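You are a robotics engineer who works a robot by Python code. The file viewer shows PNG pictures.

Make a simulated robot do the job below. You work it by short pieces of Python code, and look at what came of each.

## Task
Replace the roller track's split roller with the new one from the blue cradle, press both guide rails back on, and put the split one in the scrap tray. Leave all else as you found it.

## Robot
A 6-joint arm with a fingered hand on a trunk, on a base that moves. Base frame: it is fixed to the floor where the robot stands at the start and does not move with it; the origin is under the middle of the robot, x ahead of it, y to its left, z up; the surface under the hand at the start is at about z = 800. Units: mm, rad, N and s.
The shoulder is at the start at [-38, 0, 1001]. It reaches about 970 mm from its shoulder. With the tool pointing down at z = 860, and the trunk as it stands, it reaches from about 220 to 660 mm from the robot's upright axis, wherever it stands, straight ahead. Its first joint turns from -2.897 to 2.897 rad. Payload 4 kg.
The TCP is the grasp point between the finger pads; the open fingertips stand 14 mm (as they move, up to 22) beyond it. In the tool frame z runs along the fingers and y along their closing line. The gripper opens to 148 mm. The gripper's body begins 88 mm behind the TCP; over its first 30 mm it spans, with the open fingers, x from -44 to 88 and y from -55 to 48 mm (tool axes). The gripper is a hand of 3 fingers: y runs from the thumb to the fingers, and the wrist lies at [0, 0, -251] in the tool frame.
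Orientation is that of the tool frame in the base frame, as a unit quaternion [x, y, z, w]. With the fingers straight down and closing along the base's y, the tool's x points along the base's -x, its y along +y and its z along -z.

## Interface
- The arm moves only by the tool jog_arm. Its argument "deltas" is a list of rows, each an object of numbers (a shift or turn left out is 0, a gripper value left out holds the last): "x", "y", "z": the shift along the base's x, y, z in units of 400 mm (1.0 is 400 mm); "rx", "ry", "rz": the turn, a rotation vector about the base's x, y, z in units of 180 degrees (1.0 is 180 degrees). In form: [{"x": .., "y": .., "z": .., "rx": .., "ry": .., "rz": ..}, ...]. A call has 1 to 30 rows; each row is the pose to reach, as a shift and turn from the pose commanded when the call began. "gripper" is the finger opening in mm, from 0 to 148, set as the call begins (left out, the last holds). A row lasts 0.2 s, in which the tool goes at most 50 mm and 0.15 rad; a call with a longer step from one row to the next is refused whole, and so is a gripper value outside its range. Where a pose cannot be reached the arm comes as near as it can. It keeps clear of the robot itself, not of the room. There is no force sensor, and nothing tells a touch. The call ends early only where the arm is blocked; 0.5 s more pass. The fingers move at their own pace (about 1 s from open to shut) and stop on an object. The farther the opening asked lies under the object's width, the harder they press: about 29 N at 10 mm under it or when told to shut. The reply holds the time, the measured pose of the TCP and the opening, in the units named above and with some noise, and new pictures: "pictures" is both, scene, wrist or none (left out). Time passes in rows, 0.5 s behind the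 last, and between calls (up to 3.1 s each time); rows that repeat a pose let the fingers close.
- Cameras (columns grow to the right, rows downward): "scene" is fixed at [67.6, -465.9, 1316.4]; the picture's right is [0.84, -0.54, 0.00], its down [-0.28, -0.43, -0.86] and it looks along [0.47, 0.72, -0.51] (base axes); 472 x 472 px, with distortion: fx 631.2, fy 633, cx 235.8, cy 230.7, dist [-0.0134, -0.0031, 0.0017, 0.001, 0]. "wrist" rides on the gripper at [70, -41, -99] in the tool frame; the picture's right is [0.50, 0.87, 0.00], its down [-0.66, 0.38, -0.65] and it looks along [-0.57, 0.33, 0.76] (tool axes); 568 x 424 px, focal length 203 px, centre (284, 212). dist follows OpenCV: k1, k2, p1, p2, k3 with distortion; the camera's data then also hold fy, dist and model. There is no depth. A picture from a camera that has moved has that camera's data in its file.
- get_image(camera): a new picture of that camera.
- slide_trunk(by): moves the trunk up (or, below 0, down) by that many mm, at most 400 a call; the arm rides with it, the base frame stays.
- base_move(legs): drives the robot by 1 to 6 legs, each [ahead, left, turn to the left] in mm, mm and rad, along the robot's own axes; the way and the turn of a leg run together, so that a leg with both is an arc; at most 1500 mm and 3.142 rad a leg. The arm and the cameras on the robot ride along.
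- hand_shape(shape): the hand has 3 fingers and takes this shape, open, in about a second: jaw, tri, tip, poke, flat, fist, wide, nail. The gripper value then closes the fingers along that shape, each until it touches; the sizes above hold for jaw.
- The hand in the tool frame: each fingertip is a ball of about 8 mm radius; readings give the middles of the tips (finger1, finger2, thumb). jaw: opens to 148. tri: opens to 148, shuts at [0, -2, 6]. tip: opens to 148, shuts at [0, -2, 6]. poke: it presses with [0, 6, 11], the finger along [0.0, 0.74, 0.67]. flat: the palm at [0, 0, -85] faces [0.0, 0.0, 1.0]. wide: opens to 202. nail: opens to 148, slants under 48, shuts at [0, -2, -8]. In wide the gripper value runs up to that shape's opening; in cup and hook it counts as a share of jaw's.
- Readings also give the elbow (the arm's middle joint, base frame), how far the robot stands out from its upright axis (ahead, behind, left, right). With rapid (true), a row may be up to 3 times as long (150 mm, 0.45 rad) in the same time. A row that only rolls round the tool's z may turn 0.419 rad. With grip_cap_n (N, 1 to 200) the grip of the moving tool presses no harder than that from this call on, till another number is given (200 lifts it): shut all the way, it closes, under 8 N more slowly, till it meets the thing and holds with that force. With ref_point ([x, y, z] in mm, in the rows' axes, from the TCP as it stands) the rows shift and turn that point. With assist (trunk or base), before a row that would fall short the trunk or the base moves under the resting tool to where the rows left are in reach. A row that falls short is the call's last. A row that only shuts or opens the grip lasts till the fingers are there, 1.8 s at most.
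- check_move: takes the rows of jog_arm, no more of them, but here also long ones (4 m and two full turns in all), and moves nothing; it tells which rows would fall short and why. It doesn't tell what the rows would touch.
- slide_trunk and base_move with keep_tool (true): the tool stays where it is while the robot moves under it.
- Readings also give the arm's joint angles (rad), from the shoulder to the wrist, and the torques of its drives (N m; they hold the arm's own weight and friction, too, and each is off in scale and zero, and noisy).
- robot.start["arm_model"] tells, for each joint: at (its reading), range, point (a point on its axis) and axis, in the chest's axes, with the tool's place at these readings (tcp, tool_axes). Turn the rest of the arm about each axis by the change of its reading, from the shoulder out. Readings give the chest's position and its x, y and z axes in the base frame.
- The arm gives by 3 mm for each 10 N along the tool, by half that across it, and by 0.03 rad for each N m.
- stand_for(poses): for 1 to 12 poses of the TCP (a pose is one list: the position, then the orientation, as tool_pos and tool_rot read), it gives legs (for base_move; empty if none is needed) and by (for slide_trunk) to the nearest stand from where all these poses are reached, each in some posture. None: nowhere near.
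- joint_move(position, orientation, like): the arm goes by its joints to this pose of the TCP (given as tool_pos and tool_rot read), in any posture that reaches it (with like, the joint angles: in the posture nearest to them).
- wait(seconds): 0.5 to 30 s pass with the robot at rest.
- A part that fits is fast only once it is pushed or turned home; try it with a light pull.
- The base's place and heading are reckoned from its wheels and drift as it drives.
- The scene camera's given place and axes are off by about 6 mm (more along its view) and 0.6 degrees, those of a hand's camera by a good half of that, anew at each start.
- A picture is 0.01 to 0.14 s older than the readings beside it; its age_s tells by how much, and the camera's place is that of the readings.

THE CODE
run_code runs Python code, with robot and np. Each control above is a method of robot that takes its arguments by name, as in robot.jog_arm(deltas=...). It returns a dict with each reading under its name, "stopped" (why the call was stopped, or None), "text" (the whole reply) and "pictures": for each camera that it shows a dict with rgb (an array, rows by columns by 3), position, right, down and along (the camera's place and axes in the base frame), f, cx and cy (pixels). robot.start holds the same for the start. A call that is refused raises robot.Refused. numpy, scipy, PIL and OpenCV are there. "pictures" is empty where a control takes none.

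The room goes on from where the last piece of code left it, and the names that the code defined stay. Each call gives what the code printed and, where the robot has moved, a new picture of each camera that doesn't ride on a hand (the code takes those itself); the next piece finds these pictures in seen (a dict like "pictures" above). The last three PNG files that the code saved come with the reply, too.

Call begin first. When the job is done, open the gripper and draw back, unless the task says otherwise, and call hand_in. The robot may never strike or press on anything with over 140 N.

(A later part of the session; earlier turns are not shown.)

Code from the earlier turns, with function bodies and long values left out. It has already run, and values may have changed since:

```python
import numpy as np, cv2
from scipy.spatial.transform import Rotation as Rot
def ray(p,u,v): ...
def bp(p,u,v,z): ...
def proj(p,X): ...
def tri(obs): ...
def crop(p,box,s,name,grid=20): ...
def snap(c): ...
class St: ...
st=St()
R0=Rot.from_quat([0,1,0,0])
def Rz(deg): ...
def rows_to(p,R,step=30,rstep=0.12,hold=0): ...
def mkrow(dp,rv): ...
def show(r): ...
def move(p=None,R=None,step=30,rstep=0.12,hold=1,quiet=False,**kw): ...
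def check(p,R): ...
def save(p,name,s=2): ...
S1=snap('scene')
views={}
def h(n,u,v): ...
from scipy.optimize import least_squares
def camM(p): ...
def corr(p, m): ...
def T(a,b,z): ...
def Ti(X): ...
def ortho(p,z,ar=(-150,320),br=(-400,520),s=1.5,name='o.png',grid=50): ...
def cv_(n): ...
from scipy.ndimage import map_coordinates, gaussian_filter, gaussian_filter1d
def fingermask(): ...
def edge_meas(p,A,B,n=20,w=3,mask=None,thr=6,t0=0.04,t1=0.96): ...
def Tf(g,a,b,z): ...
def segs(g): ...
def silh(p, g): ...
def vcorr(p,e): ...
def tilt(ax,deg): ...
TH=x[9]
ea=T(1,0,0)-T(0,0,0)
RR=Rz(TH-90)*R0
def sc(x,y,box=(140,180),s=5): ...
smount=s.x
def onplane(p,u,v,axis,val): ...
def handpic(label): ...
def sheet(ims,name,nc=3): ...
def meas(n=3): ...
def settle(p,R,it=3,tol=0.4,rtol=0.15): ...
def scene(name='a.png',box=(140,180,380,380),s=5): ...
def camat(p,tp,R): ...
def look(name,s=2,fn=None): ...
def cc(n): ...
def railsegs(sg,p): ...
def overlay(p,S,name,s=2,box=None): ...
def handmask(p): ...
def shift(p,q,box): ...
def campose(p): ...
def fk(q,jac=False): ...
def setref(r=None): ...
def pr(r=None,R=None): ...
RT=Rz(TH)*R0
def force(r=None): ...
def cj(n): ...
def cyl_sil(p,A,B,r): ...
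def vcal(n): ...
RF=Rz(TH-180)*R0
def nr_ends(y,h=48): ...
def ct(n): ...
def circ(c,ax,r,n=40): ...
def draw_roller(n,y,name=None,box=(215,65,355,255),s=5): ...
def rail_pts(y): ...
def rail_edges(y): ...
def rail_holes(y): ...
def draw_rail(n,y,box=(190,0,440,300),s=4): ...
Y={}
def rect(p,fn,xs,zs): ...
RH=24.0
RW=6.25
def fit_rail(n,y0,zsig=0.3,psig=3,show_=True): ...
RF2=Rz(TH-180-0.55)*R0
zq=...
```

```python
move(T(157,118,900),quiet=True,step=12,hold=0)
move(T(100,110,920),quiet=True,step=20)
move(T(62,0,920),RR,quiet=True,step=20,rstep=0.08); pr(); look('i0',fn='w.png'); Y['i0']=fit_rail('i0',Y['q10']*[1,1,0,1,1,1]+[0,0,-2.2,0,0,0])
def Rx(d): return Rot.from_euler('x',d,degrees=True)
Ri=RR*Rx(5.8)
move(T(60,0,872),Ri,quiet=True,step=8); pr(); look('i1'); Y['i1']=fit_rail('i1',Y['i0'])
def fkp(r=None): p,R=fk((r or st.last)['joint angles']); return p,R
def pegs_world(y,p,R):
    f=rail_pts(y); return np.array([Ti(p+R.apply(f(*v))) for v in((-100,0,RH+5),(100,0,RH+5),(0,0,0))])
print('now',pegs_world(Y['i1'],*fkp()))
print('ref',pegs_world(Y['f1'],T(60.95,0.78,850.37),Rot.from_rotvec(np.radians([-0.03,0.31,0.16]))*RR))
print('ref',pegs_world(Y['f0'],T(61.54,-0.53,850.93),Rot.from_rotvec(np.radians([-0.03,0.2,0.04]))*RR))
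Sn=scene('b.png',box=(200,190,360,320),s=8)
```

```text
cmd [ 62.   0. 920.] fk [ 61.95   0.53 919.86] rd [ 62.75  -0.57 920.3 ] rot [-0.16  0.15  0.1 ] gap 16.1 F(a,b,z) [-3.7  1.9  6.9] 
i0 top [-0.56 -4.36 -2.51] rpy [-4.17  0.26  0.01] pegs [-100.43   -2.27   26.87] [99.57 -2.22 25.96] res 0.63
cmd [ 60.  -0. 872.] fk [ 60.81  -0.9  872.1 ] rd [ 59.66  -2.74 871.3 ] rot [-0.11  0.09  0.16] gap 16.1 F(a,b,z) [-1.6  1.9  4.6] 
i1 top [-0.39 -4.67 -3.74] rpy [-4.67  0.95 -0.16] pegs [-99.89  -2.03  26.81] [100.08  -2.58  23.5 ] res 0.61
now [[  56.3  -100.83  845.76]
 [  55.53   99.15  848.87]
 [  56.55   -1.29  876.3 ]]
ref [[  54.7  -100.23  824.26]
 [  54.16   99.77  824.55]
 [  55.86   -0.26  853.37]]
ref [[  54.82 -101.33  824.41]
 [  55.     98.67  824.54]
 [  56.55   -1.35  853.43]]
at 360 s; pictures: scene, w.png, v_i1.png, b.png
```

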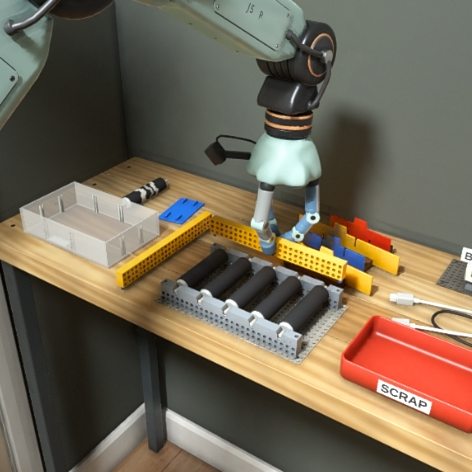

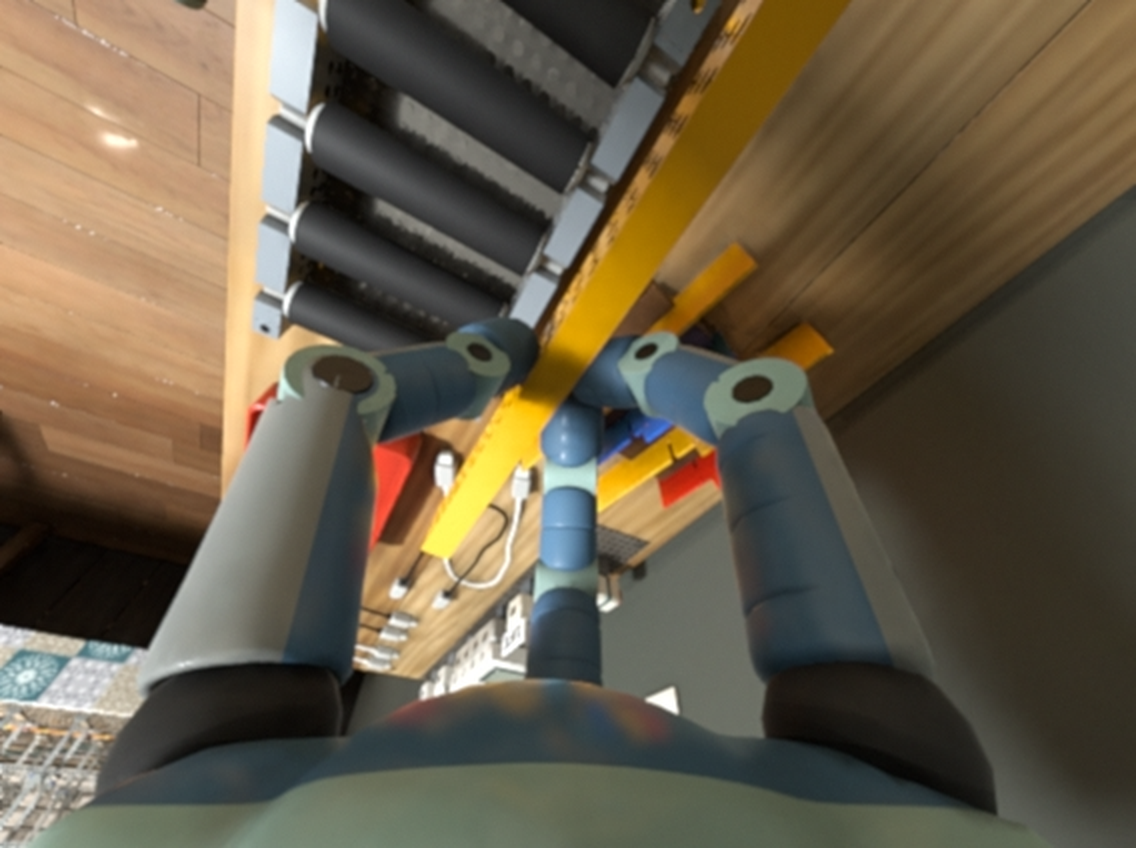

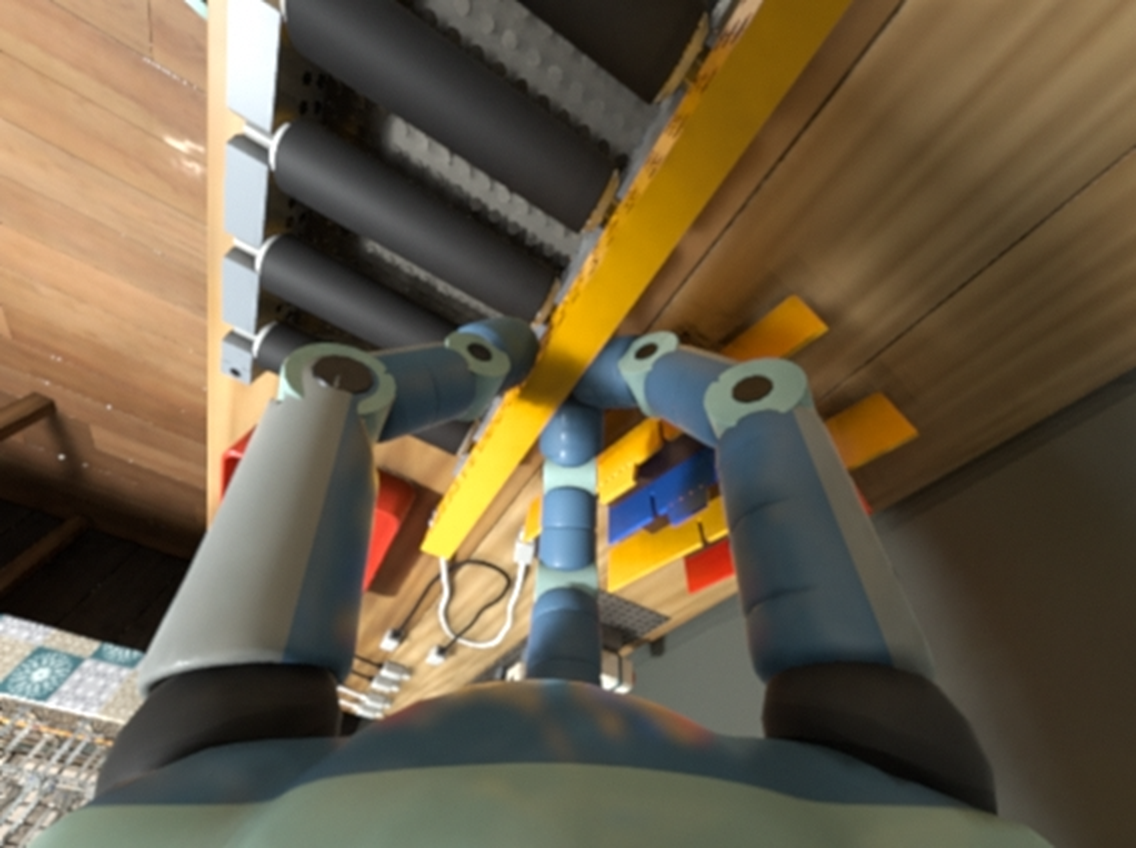

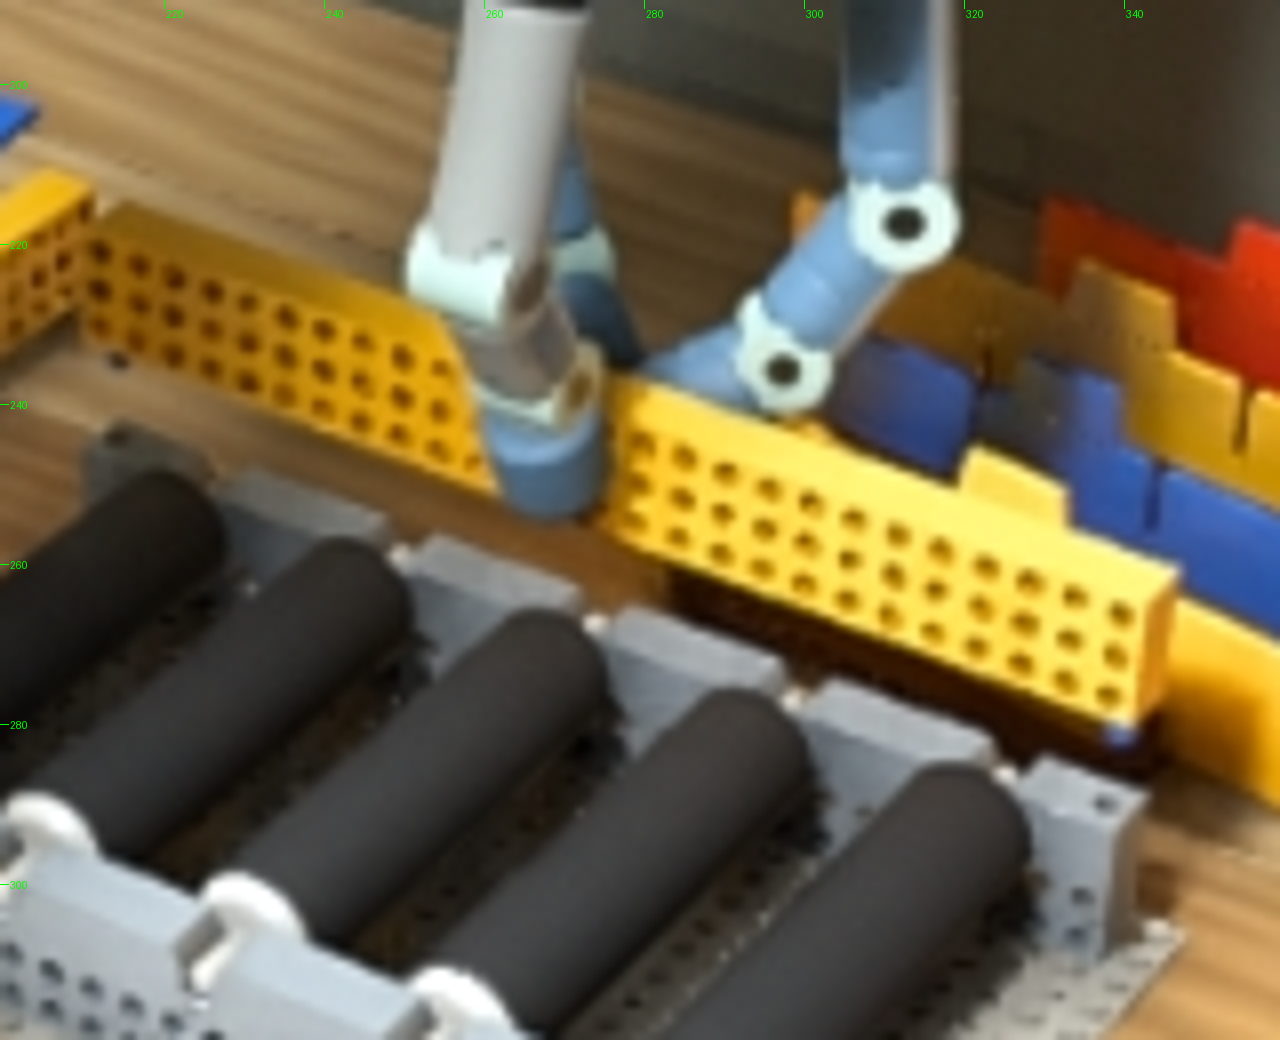

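```python
HXS=(np.arange(26)-12.5)*8.09
def wr(y):
    # y: a,b,z of the top middle; roll about b (bottom toward +a), pitch (+b end up), yaw; local (b, a, depth)
    R=Rot.from_euler('xyz',[y[4],-y[3],y[5]],degrees=True)
    def f(v):
        v=np.atleast_2d(v); w=R.apply(np.c_[v[:,1],v[:,0],-v[:,2]])+y[:3]; return T(w[:,0],w[:,1],w[:,2])
    return f
def fit_scene(p,y0,skip=(-25,35),sig=(5,5,.3,10,2,.15),quiet=False):
    g=np.log(p['rgb'][...,:2].astype(float).sum(2)+10); g=cv2.resize(g,None,fx=4,fy=4,interpolation=cv2.INTER_CUBIC); g=gaussian_filter(g,3)-gaussian_filter(g,8)
    V=np.array([(x,-RW,z) for x in HXS if not(skip[0]<x<skip[1]) for z in(4,12,20)]); y=np.array(y0,float)
    G=lambda uv: map_coordinates(g,[uv[...,1]*4+1.5,uv[...,0]*4+1.5],order=1)
    uv=proj(p,wr(y)(V)); D=np.stack(np.meshgrid(np.arange(-2.5,2.6,.25),np.arange(-2.5,2.6,.25)),-1).reshape(-1,2)
    uv=uv+D[np.argmin([G(uv+d).sum() for d in D])]
    D=np.stack(np.meshgrid(np.arange(-1.5,1.51,.05),np.arange(-1.5,1.51,.05)),-1).reshape(-1,2)
    for it in range(3):
        m=np.array([u+D[np.argmin(G(u+D))] for u in uv])
        s=least_squares(lambda y:np.r_[((proj(p,wr(y)(V))-m)/.25).ravel(),(y-y0)/np.array(sig)*2],y,loss='soft_l1'); y=s.x; uv=proj(p,wr(y)(V))
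    pg=wr(y)([(-100,0,RH+5),(100,0,RH+5)])
    if not quiet: print('scene',y,'pegs',Ti(pg).ravel(),'res',round(np.median(np.abs(s.fun))*.25,2))
    return y
yrefF=fit_scene(corr(S1,smount),[56.56,0,853.4,0,0,0])
yrefN=fit_scene(corr(S1,smount),[-56.56,0,853.4,0,0,0])
ys=fit_scene(Sn,[56.5,-1,874.8,0,0,0])
```

```text
scene [ 57.41   1.04 853.39   0.72   0.11  -0.01] pegs [ 57.76 -98.9  824.19  57.79 101.1  824.59] res 0.1
scene [-56.71   0.84 853.37   0.33   0.16  -0.07] pegs [-56.65 -99.08 824.09 -56.43 100.92 824.65] res 0.1
scene [ 58.04   0.01 874.85   0.42   0.6    0.05] pegs [ 58.35 -99.68 844.8   58.16 100.31 846.9 ] res 0.1
at 360 s; pictures: none, as the robot has not moved
```

```python
Ri=tilt(ea,-0.5)*RR*Rx(5.8)
def railstate(name='b.png',ref_=None,dz=2.75,box=(200,210,360,320),y0=None):
    p,R=fkp(); t=Ti(p); S=scene(name,box=box,s=8)
    ref_=yrefF if ref_ is None else ref_
    y=fit_scene(S,[ref_[0],ref_[1],t[2]+dz,0,0,0],quiet=True,sig=(5,5,.1,10,2,.3))
    d=y-ref_; pg=Ti(wr(y)([(-100,0,RH+5),(100,0,RH+5)]))-Ti(wr(ref_)([(-100,0,RH+5),(100,0,RH+5)]))
    print('   rail-ref',d,'pegs',pg.ravel()); return y
move(T(59.4,0.5,864),Ri,quiet=True,step=4); pr(); railstate()
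move(T(59.4,0.5,859.5),Ri,quiet=True,step=3); pr(); railstate(); setref()
```

```text
cmd [ 59.4   0.5 864. ] fk [ 59.85   0.66 863.12] rd [ 59.99  -0.17 864.  ] rot [ 0.14 -0.09  0.12] gap 16.1 F(a,b,z) [-1.2  2.   5.1] 
   rail-ref [ 1.39  1.42 12.48 -0.24  0.21  0.27] pegs [ 1.75  1.53 12.12  0.79  1.52 12.84]
cmd [ 59.4   0.5 859.5] fk [ 60.04   0.45 858.93] rd [ 59.77  -0.18 859.5 ] rot [ 0.08 -0.16  0.21] gap 16.1 F(a,b,z) [-1.2  1.6  5.2] 
   rail-ref [ 0.92  0.99  8.29 -0.21  0.26  0.26] pegs [1.27 1.12 7.85 0.36 1.11 8.74]
at 361 s; pictures: scene, b.png
```

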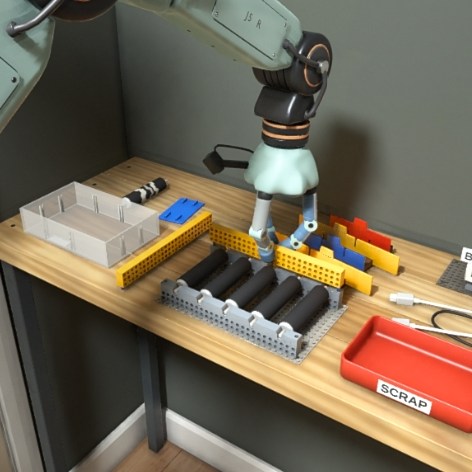

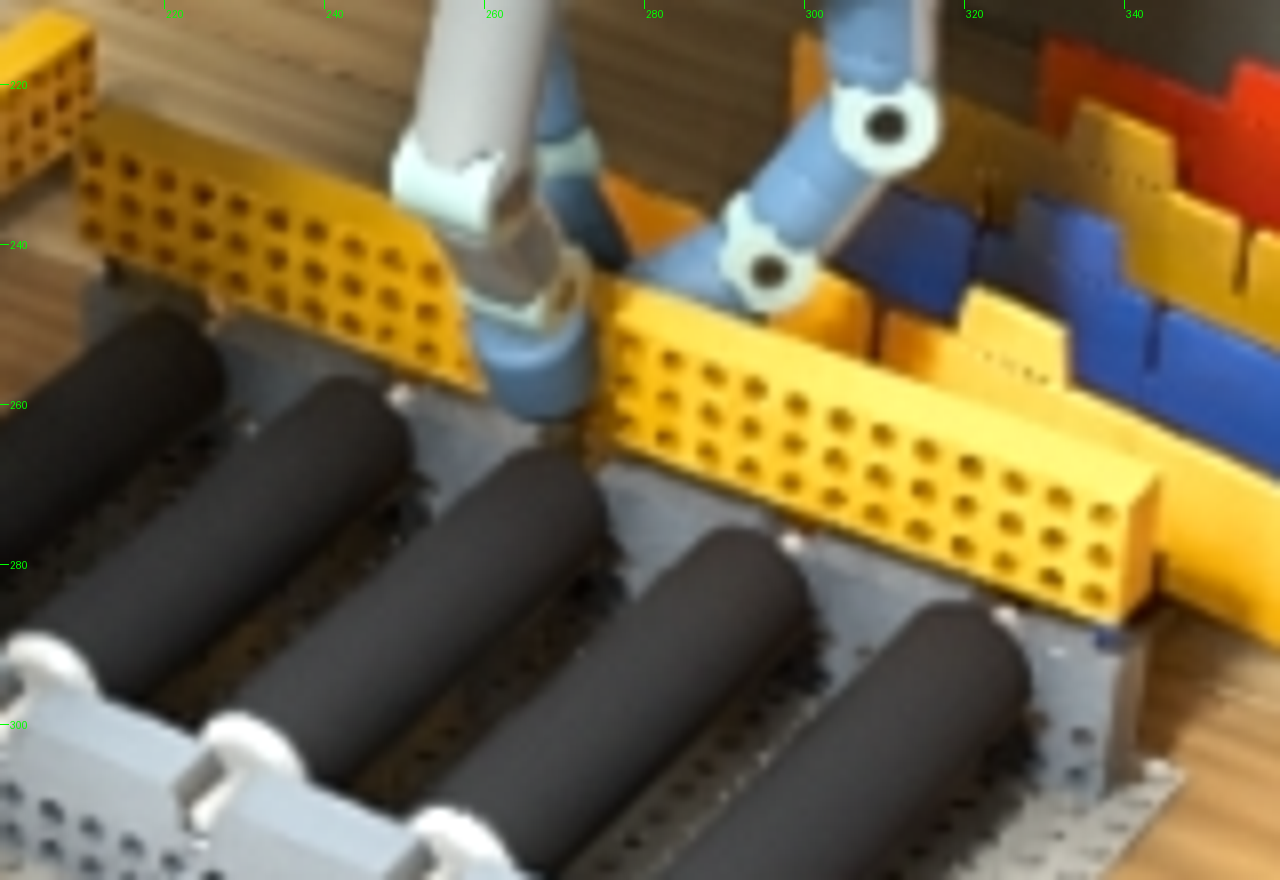

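```python
Ri=Rz(-0.2)*Ri
for z in (858,856.5,855,853.5,852,850.5):
    move(T(59.1,-0.3,z),Ri,quiet=True); pr(); railstate()
    if force()[2]>5: break
look('i2')
```

```text
cmd [ 59.1  -0.3 858. ] fk [ 60.76  -0.32 857.22] rd [ 60.93  -0.78 857.  ] rot [ 0.1  -0.1  -0.16] gap 16.1 F(a,b,z) [-0.4  0.5  0. ] 
   rail-ref [ 1.44 -0.12  6.58  0.07  0.39 -0.02] pegs [1.44 0.08 5.91 1.51 0.07 7.26]
cmd [ 59.1  -0.3 856.5] fk [ 60.22  -1.35 857.05] rd [ 60.12  -0.87 856.8 ] rot [ 0.12 -0.21 -0.2 ] gap 16.2 F(a,b,z) [-0.3  0.5  1.3] 
   rail-ref [ 0.13 -1.16  6.41 -0.39  0.11 -0.23] pegs [-0.48 -1.11  6.21  0.33 -1.11  6.6 ]
cmd [ 59.1  -0.3 855. ] fk [ 60.01  -0.07 856.16] rd [ 59.78  -1.16 856.  ] rot [ 0.14 -0.21 -0.14] gap 16.2 F(a,b,z) [-0.1  1.1  2.8] 
   rail-ref [-0.1  -0.19  5.52  0.16  0.03 -0.  ] pegs [-0.02 -0.17  5.46 -0.01 -0.17  5.58]
cmd [ 59.1  -0.3 853.5] fk [ 59.3    0.32 851.98] rd [ 59.48  -0.6  852.4 ] rot [ 0.15 -0.15 -0.1 ] gap 16.2 F(a,b,z) [1.  0.  0.5] 
   rail-ref [0.73 0.66 1.34 1.15 0.43 0.01] pegs [1.35 0.88 0.6  1.27 0.88 2.11]
cmd [ 59.1  -0.3 852. ] fk [ 59.81   0.26 851.43] rd [ 60.16  -0.78 851.5 ] rot [ 0.15 -0.15 -0.1 ] gap 16.4 F(a,b,z) [0.9 0.  0.1] 
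   rail-ref [0.81 0.75 0.8  0.93 0.25 0.14] pegs [1.54 0.88 0.37 1.03 0.88 1.24]
cmd [ 59.1  -0.3 850.5] fk [ 59.33   0.48 849.11] rd [ 59.57   0.12 849.9 ] rot [ 0.12 -0.04 -0.2 ] gap 16.5 F(a,b,z) [ 0.4 -0.3  1.4] 
   rail-ref [ 1.6   0.83 -1.53 -1.75  0.13  0.19] pegs [ 1.04  0.89 -1.76  0.38  0.89 -1.29]
at 365 s; pictures: scene, b.png, v_i2.png
```

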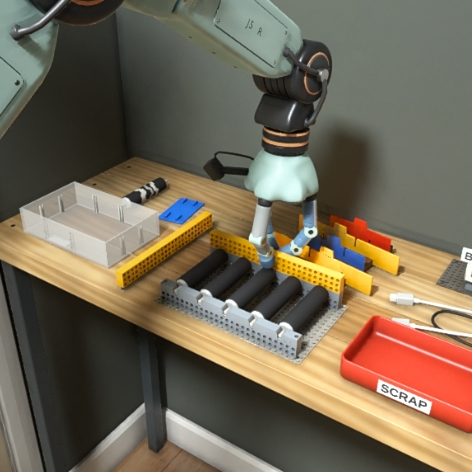

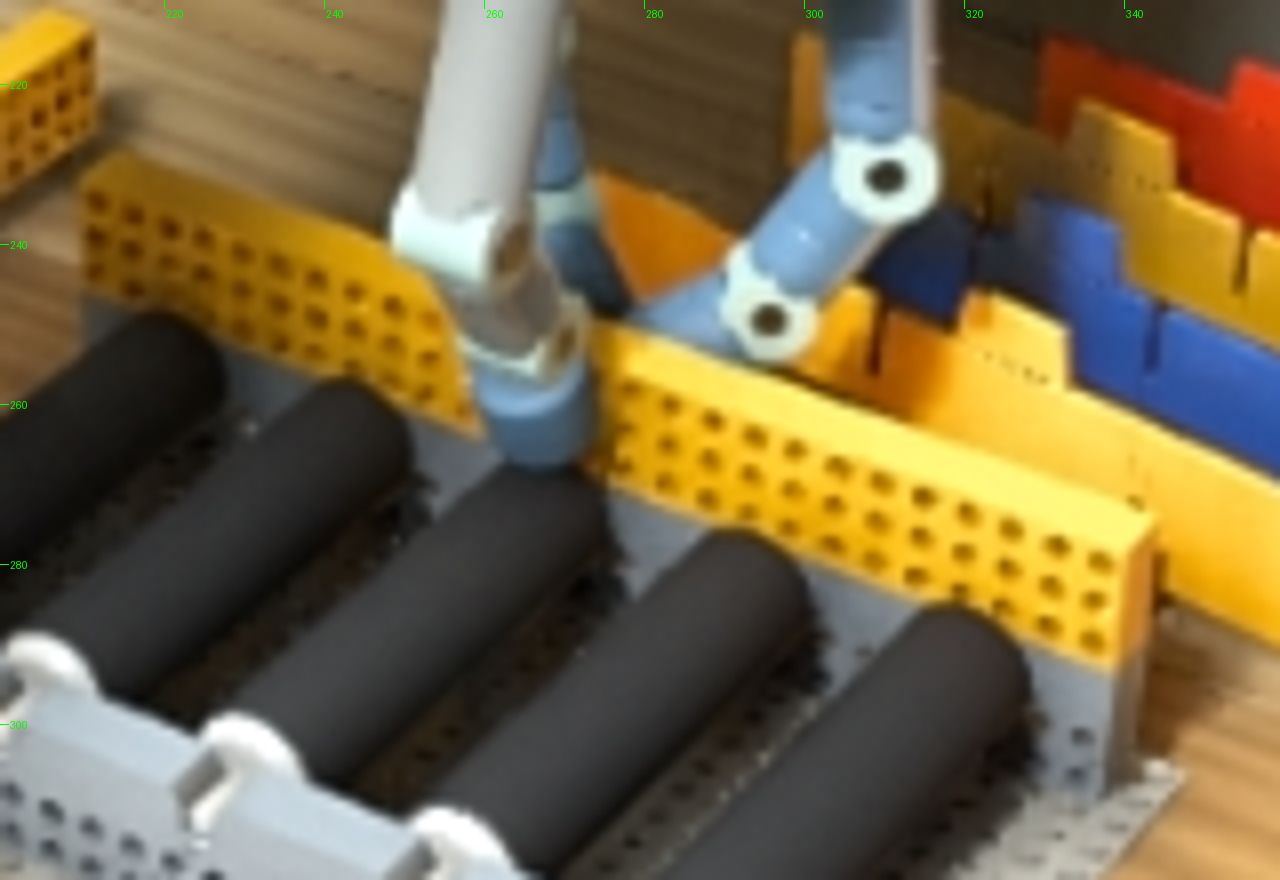

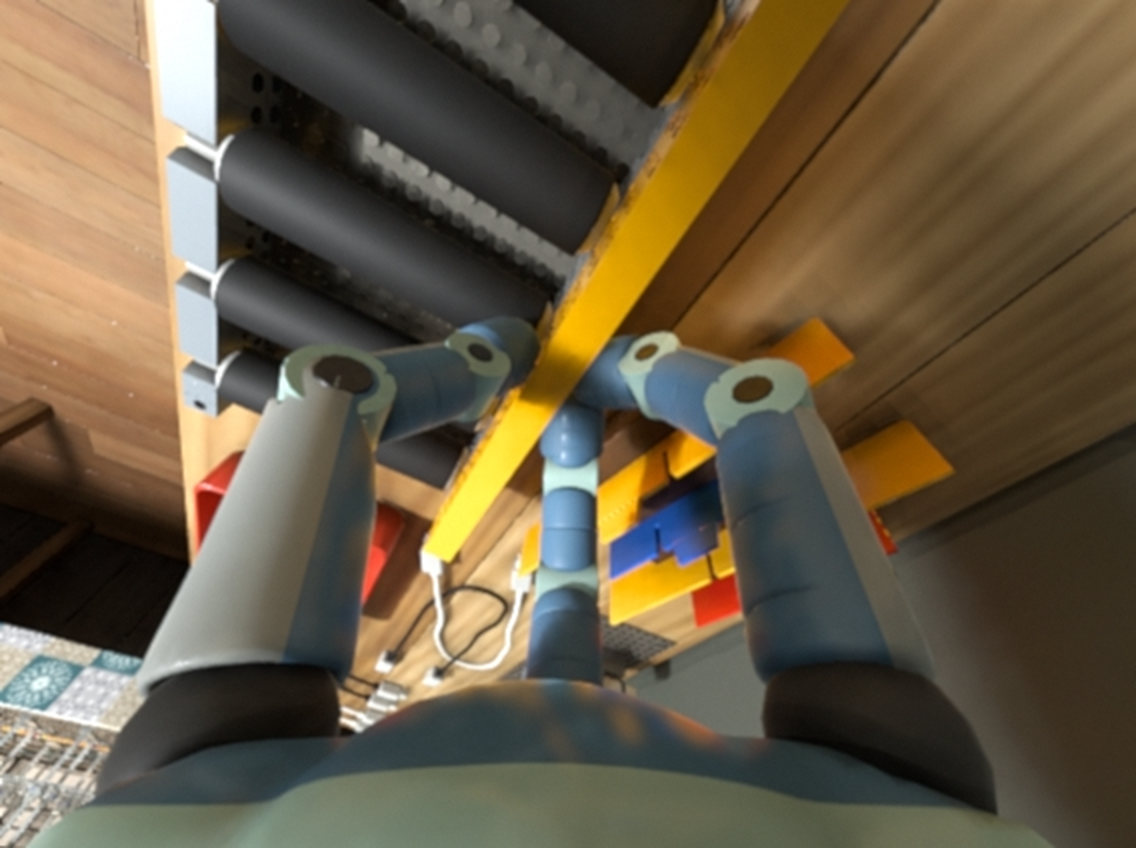

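```python
def seatstate(ref_,name='b.png',box=(200,210,360,320),skip=(-25,35),S=None):
    # with the pegs in their holes a is known, so the fit gives the height
    S=S or scene(name,box=box,s=8); y=fit_scene(S,ref_,quiet=True,sig=(.05,5,5,10,2,.05),skip=skip); print('   seat',y-ref_); return y
for z in (848.5,846.5,844.5,842.5):
    move(T(59.1,-0.3,z),Ri,quiet=True); pr(); seatstate(yrefF); print('   ',st.last['fingertips'])
    if force()[2]>14: break
```

```text
cmd [ 59.1  -0.3 848.5] fk [ 60.39   0.28 849.15] rd [ 60.03  -0.07 849.5 ] rot [ 0.14 -0.09 -0.09] gap 17.1 F(a,b,z) [-0.4  1.3  4.1] 
   seat [ 0.   -0.14 -0.01 -1.77  0.01 -0.  ]
    [[7.0, 8.0, 1.5], [-5.7, 8.0, 1.6], [-0.6, -16.9, 6.1]]
cmd [ 59.1  -0.3 846.5] fk [ 60.58  -0.19 849.14] rd [ 61.04  -0.5  849.7 ] rot [ 0.06 -0.18 -0.14] gap 16.7 F(a,b,z) [0.2 0.4 8.6] 
   seat [ 0.   -0.15 -0.03 -1.36 -0.03 -0.  ]
    [[7.0, 8.0, 1.5], [-5.7, 8.0, 1.6], [-0.6, -16.9, 6.1]]
cmd [ 59.1  -0.3 844.5] fk [ 60.78  -0.16 847.97] rd [ 61.17  -0.45 849.4 ] rot [ 0.06 -0.18 -0.13] gap 16.8 F(a,b,z) [-0.2  0.1 11.2] 
   seat [ 0.   -0.09  0.02 -1.52 -0.05 -0.01]
    [[6.4, 7.6, 1.1], [-5.7, 8.0, 1.6], [-0.6, -16.9, 6.1]]
cmd [ 59.1  -0.3 842.5] fk [ 60.71   1.08 847.4 ] rd [ 60.59  -1.07 849.  ] rot [ 0.08 -0.18 -0.13] gap 17.3 F(a,b,z) [ 0.8 -1.5 15.3] 
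   seat [ 0.   -0.06 -0.05 -1.4  -0.09 -0.01]
    [[6.4, 7.6, 1.1], [-5.7, 8.0, 1.6], [0.2, -15.1, 4.9]]
at 368 s; pictures: scene, b.png
```

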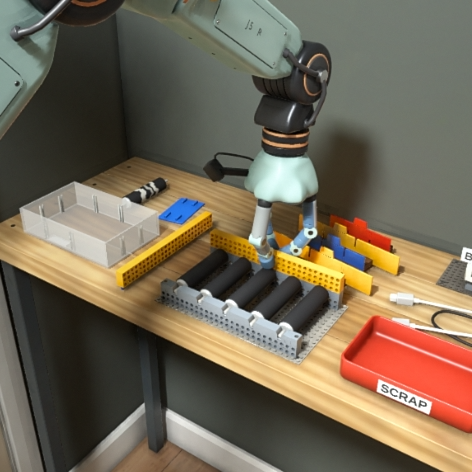

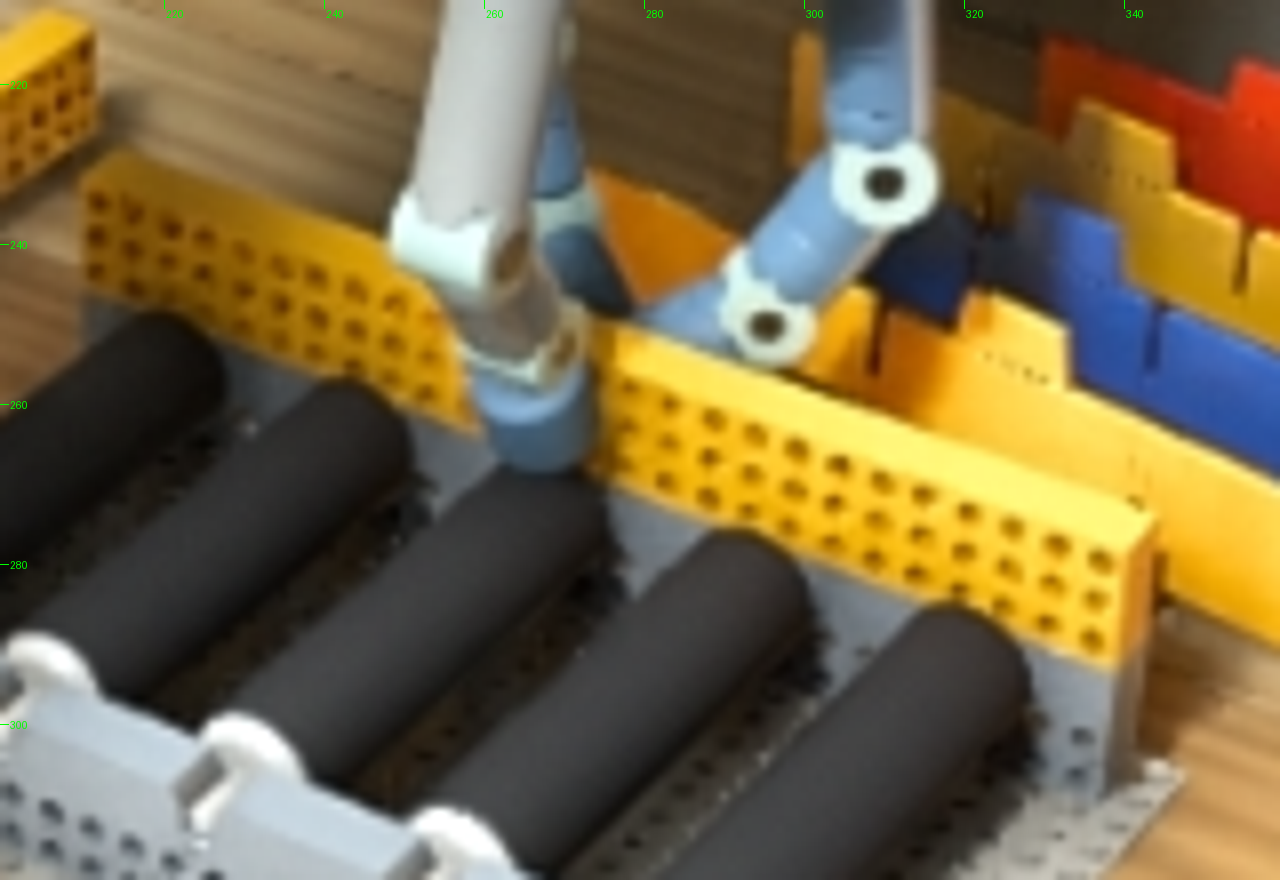

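```python
for z in (847,849,850.5,851.5,852.5,853.5):
    move(T(59.4,-0.1,z),Ri,quiet=True); pr(); y=seatstate(yrefF); print('   ',st.last['fingertips'])
    if force()[2]<-2.5 or y[2]-yrefF[2]>1: break
```

```text
cmd [ 59.4  -0.1 847. ] fk [ 60.49   0.83 848.07] rd [ 60.79  -0.83 849.1 ] rot [-0.   -0.08 -0.1 ] gap 17.2 F(a,b,z) [ 0.5 -2.9  6.9] 
   seat [ 0.   -0.1  -0.02 -1.89 -0.07 -0.  ]
    [[6.4, 7.6, 1.1], [-5.7, 8.0, 1.6], [-0.3, -16.5, 5.2]]
cmd [ 59.4  -0.1 849. ] fk [ 60.33  -0.16 849.16] rd [ 59.94  -0.8  849.1 ] rot [ 0.04 -0.12 -0.14] gap 16.7 F(a,b,z) [ 0.7 -0.5  2.4] 
   seat [ 0.   -0.11  0.01 -1.63 -0.05 -0.  ]
    [[5.3, 7.5, 3.3], [-5.7, 8.0, 1.6], [-0.2, -16.0, 5.7]]
cmd [ 59.4  -0.1 850.5] fk [ 60.39   0.28 849.15] rd [ 59.99  -0.93 849.4 ] rot [ 0.13 -0.1  -0.2 ] gap 16.7 F(a,b,z) [ 0.8 -0.1 -0.7] 
   seat [ 0.   -0.15 -0.02 -1.69 -0.04 -0.  ]
    [[6.2, 7.8, 2.2], [-5.7, 8.0, 1.6], [-0.2, -16.0, 5.7]]
cmd [ 59.4  -0.1 851.5] fk [ 60.67   0.18 850.28] rd [ 61.21   0.4  850.5 ] rot [ 0.16 -0.21 -0.21] gap 16.7 F(a,b,z) [ 0.8 -0.1 -4.4] 
   seat [ 0.   -0.1  -0.02 -1.58 -0.02 -0.  ]
    [[5.5, 7.8, 3.3], [-5.7, 8.0, 1.6], [-0.2, -16.0, 5.7]]
at 370 s; pictures: scene, b.png
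```

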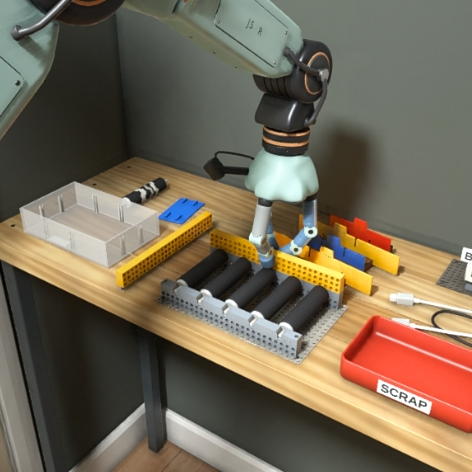

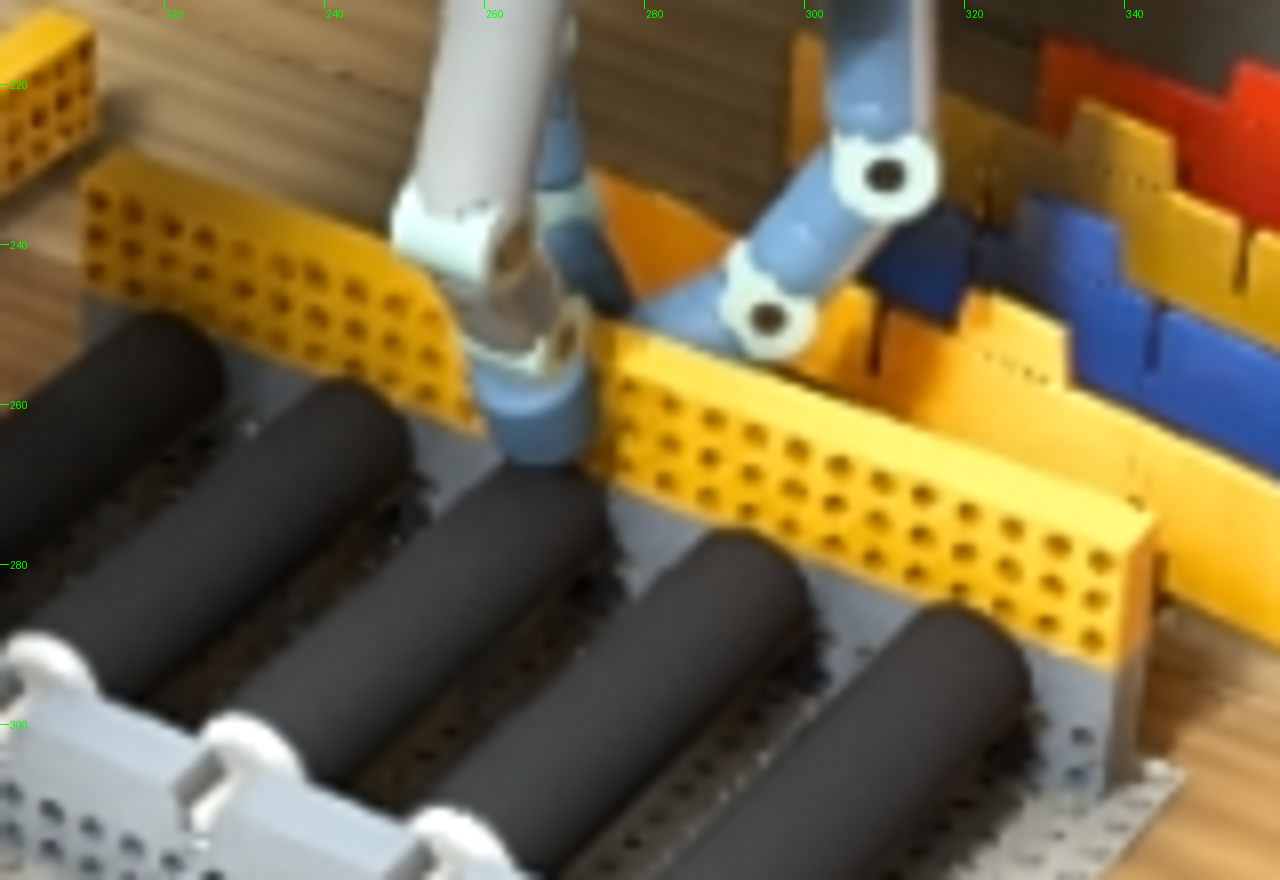

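```python
move(T(59.4,-0.1,846),Ri,quiet=True,step=2); pr()
move(T(59.4,-0.1,849.5),Ri,quiet=True,step=2); pr()
for gp in (22,32,46): move(gripper=gp,hold=4,quiet=True); pr()
move(T(59.4,-0.1,880),Ri,quiet=True,step=5); seatstate(yrefF)
move(T(50,60,905),RR,quiet=True,hold=0)
move(T(25,172,900),RT,quiet=True,hold=0)
move(T(25,172.5,860),RT,quiet=True,step=10); pr(); look('p7',fn='w.png'); print(shift(views['p6'],views['p7'],(300,0,400,130)))
move(T(25,172.5,838),RT,quiet=True,step=6)
move(T(25,172,826),RT,quiet=True,step=3); pr(); setref(); look('p8')
zq=Ti(fkp()[0])[2]; Y['p8']=fit_rail('p8',[-0.3,-6,zq-830.1,0,0,0])
```

```text
cmd [ 59.4  -0.1 846. ] fk [ 61.08  -0.26 848.59] rd [ 60.33   0.12 849.1 ] rot [ 0.06 -0.18 -0.14] gap 17.7 F(a,b,z) [-0.6 -0.2  7.5] 
cmd [ 59.4  -0.1 849.5] fk [ 60.12   0.31 849.68] rd [ 59.77  -0.18 849.6 ] rot [ 0.16 -0.15 -0.09] gap 15.5 F(a,b,z) [2.6 0.9 0.8] 
cmd [ 59.4  -0.1 849.5] fk [ 60.07  -0.13 849.69] rd [ 60.02  -0.61 849.6 ] rot [ 0.06 -0.18 -0.14] gap 22.3 F(a,b,z) [ 0.5 -0.1  0.5] 
cmd [ 59.4  -0.1 849.5] fk [ 59.33   0.48 849.11] rd [ 59.8   -0.63 849.6 ] rot [ 0.12 -0.04 -0.2 ] gap 33.4 F(a,b,z) [0.2 0.1 0.1] 
cmd [ 59.4  -0.1 849.5] fk [ 59.33   0.48 849.11] rd [ 59.8   -0.63 849.6 ] rot [ 0.12 -0.04 -0.2 ] gap 46.7 F(a,b,z) [ 0.2 -0.  -0.3] 
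   seat [ 0.   -0.03  0.03 -0.79  0.02 -0.  ]
cmd [ 25.  172.5 860. ] fk [ 25.1  172.56 859.21] rd [ 26.15 172.05 860.  ] rot [-0.16 -0.2   0.03] gap 46.7 F(a,b,z) [-1.2 -1.4  4.5] 
[-0.65  1.05]
cmd [ 25. 172. 826.] fk [ 27.03 172.51 825.48] rd [ 25.38 172.81 825.5 ] rot [-0.05 -0.32 -0.05] gap 46.7 F(a,b,z) [-1.1 -2.3  3.9] 
p8 top [ 0.77 -7.05 -4.76] rpy [ 1.05 -0.22  0.18] pegs [-99.34  -7.9   23.84] [100.66  -7.27  24.62] res 0.51
at 387 s; pictures: scene, b.png, w.png, v_p8.png
```

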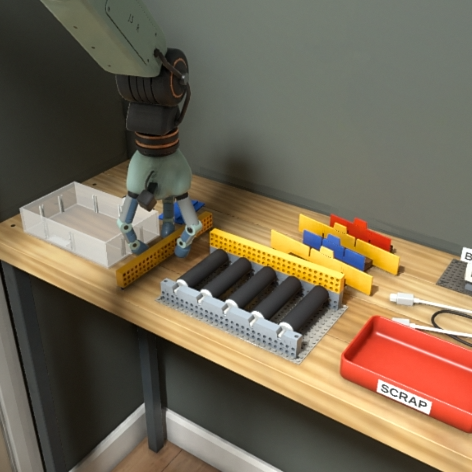

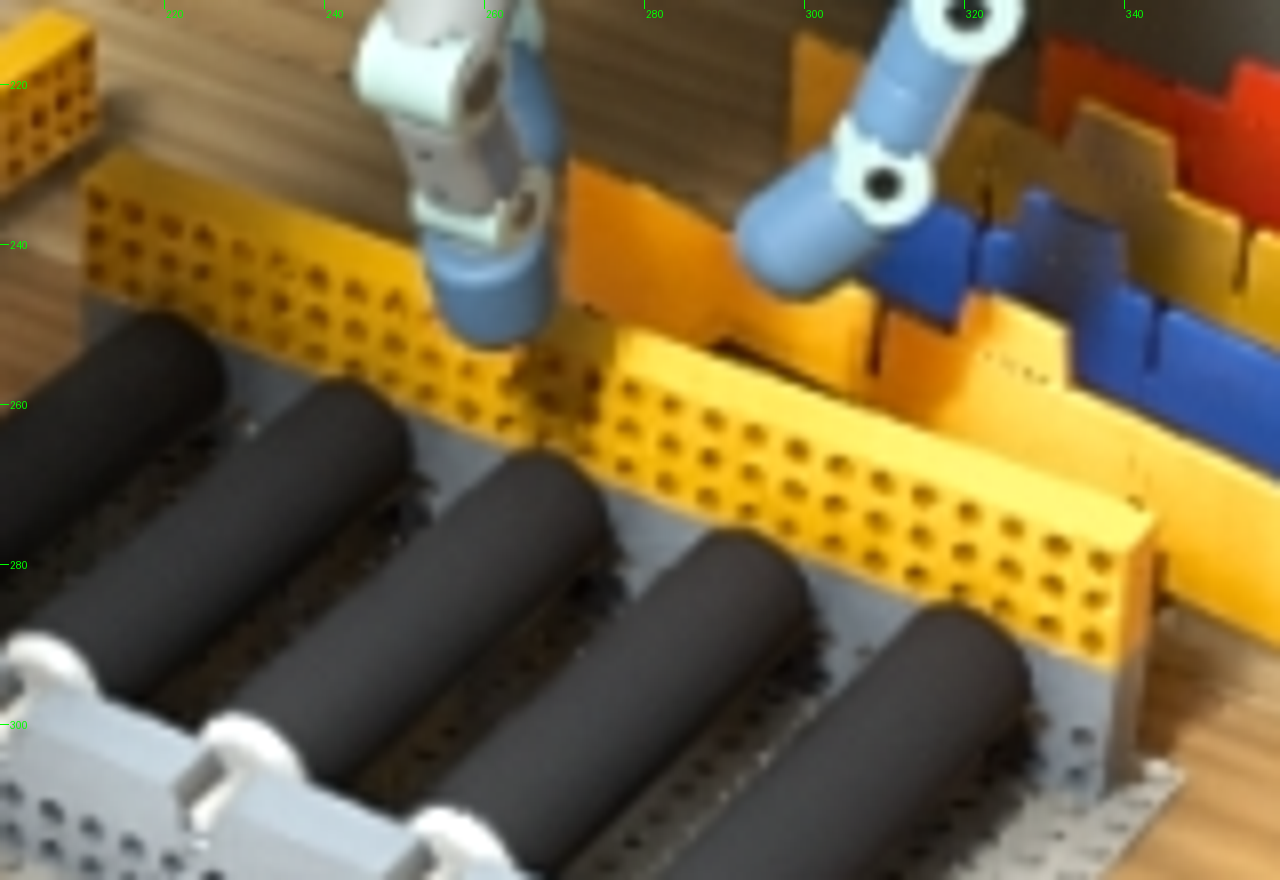

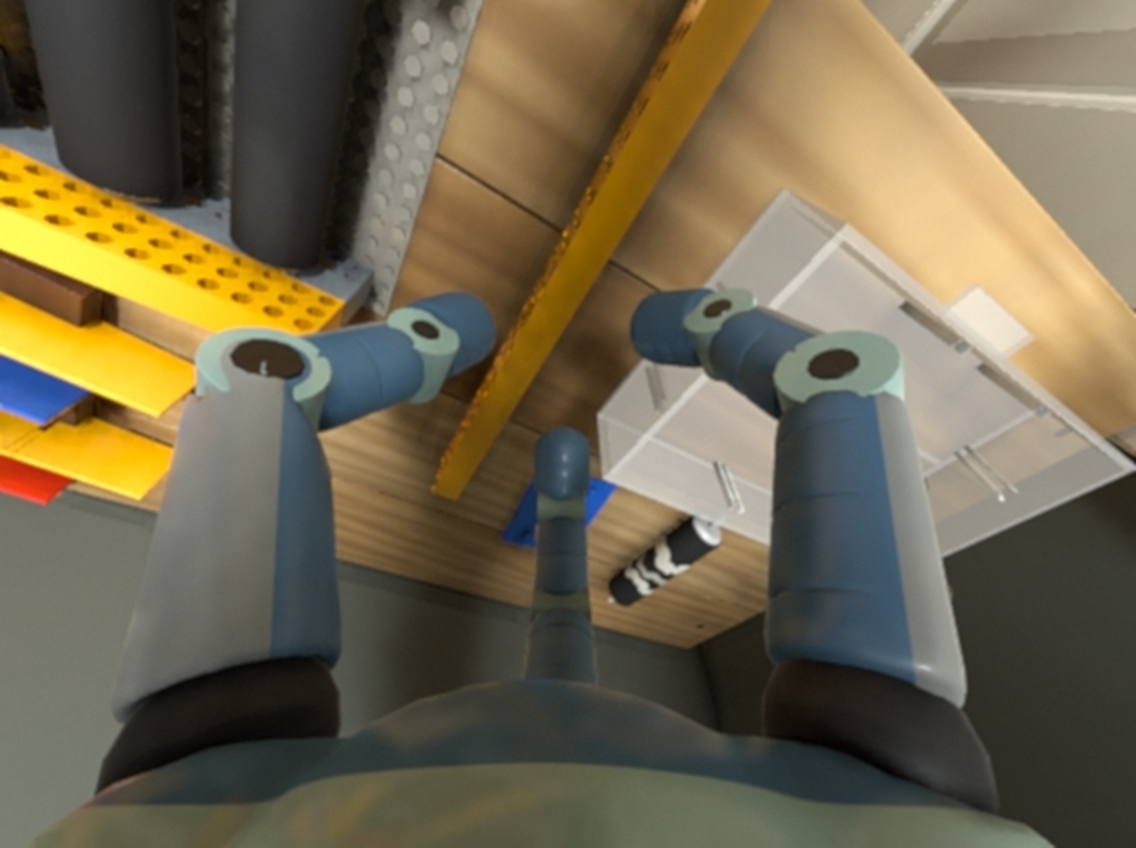

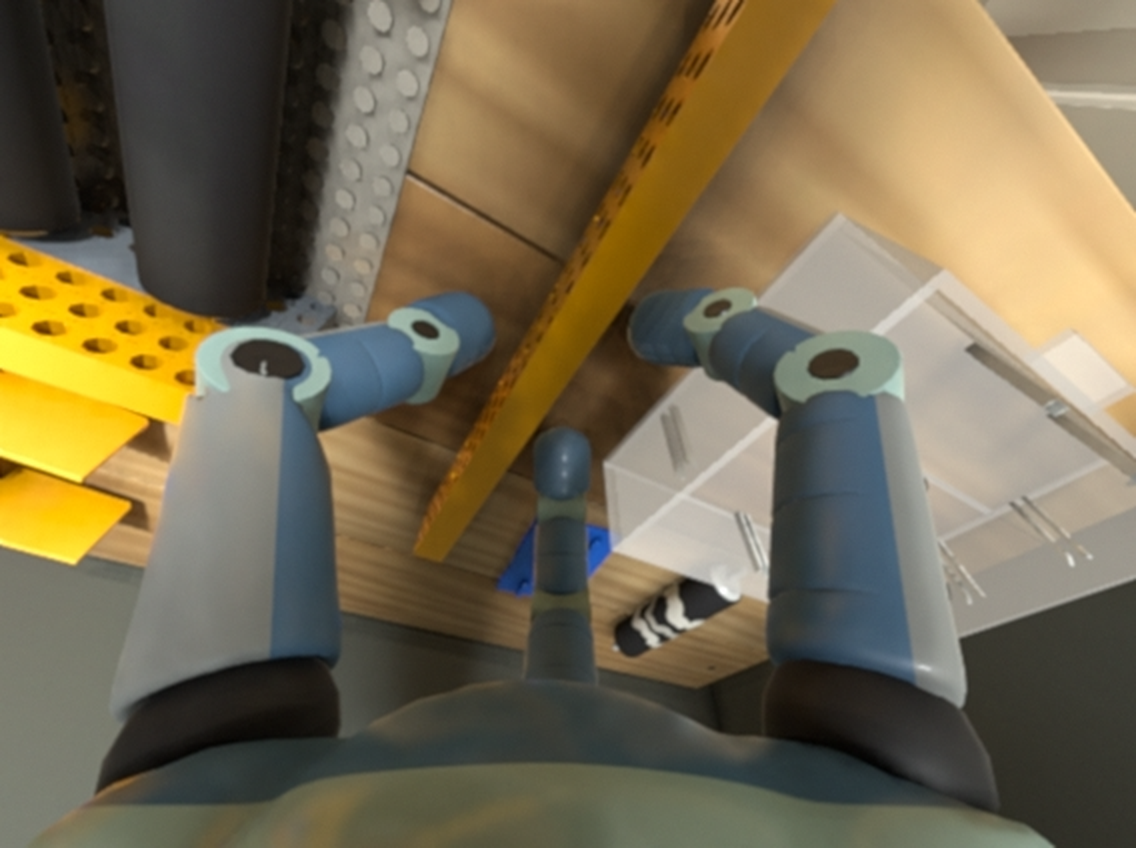

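```python
move(T(24,170.2,829.5),RT,quiet=True); move(T(24,170.2,826.5),RT,quiet=True); pr(); look('p9',fn='w.png'); setref()
zq=Ti(fkp()[0])[2]; Y['p9']=fit_rail('p9',[-0.3,-5.3,zq-830.1,0,0,0])
if abs(Y['p9'][1]+5.0)<1.3:
    for gp in (33,27,23,18,13):
        move(gripper=gp,hold=4,quiet=True); pr(); print('   ',st.last['fingertips'])
    zq=Ti(fkp()[0])[2]
    move(T(24,170.2,834),quiet=True,step=2); move(T(24,170.2,850),quiet=True,step=5); pr()
    look('p10'); Y['p10']=fit_rail('p10',[-0.3,-5,zq-830.1,-2,0,0]); print(st.last['fingertips'])
```

```text
cmd [ 24.  170.2 826.5] fk [ 24.24 170.9  826.52] rd [ 23.62 170.19 826.5 ] rot [-0.13 -0.22 -0.03] gap 46.7 F(a,b,z) [0.3 0.6 1.2] 
p9 top [-1.1  -5.63 -3.62] rpy [ 1.23 -0.41  0.24] pegs [-101.31   -6.69   24.65] [98.69 -5.83 26.09] res 0.35
cmd [ 24.  170.2 826.5] fk [ 24.24 170.9  826.52] rd [ 23.53 170.23 826.6 ] rot [-0.13 -0.22 -0.03] gap 32.6 F(a,b,z) [ 0.  -0.2  0.3] 
    [[20.5, 12.2, 5.2], [-20.9, 12.3, 5.8], [-0.6, -24.9, 5.2]]
cmd [ 24.  170.2 826.5] fk [ 24.24 170.9  826.52] rd [ 23.53 170.23 826.8 ] rot [-0.13 -0.22 -0.03] gap 22.1 F(a,b,z) [-0.1 -0.3  0.9] 
    [[16.1, 8.6, 5.1], [-15.0, 9.0, 6.0], [0.0, -18.2, 6.3]]
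cmd [ 24.  170.2 826.5] fk [ 24.24 170.9  826.52] rd [ 23.53 170.23 826.5 ] rot [-0.13 -0.22 -0.03] gap 23.5 F(a,b,z) [ 0.  -0.2  0.5] 
    [[17.0, 9.0, 4.8], [-17.6, 9.0, 6.0], [1.0, -19.7, 5.7]]
cmd [ 24.  170.2 826.5] fk [ 24.24 170.9  826.52] rd [ 23.53 170.23 826.5 ] rot [-0.13 -0.22 -0.03] gap 19.6 F(a,b,z) [ 0.1 -0.2 -0.2] 
    [[11.1, 8.5, 4.1], [-10.1, 7.6, 4.3], [-0.1, -16.7, 6.4]]
cmd [ 24.  170.2 826.5] fk [ 24.24 170.9  826.52] rd [ 23.62 170.19 826.5 ] rot [-0.13 -0.22 -0.03] gap 16.4 F(a,b,z) [ 0.4 -0.3 -0.3] 
    [[6.3, 7.2, 2.1], [-5.6, 6.9, 1.7], [0.0, -15.9, 5.7]]
cmd [ 24.  170.2 850. ] fk [ 24.89 170.11 849.73] rd [ 24.32 169.78 849.9 ] rot [-0.07 -0.31 -0.01] gap 16.5 F(a,b,z) [-1.7 -0.6  1.9] 
p10 top [-1.48 -4.92 -3.68] rpy [-4.94  0.06  0.47] pegs [-101.46   -3.25   25.31] [98.53 -1.59 25.11] res 0.4
[[5.7, 7.7, 2.4], [-6.9, 7.8, 3.7], [0.0, -15.9, 5.7]]
at 399 s; pictures: scene, w.png, v_p10.png
```

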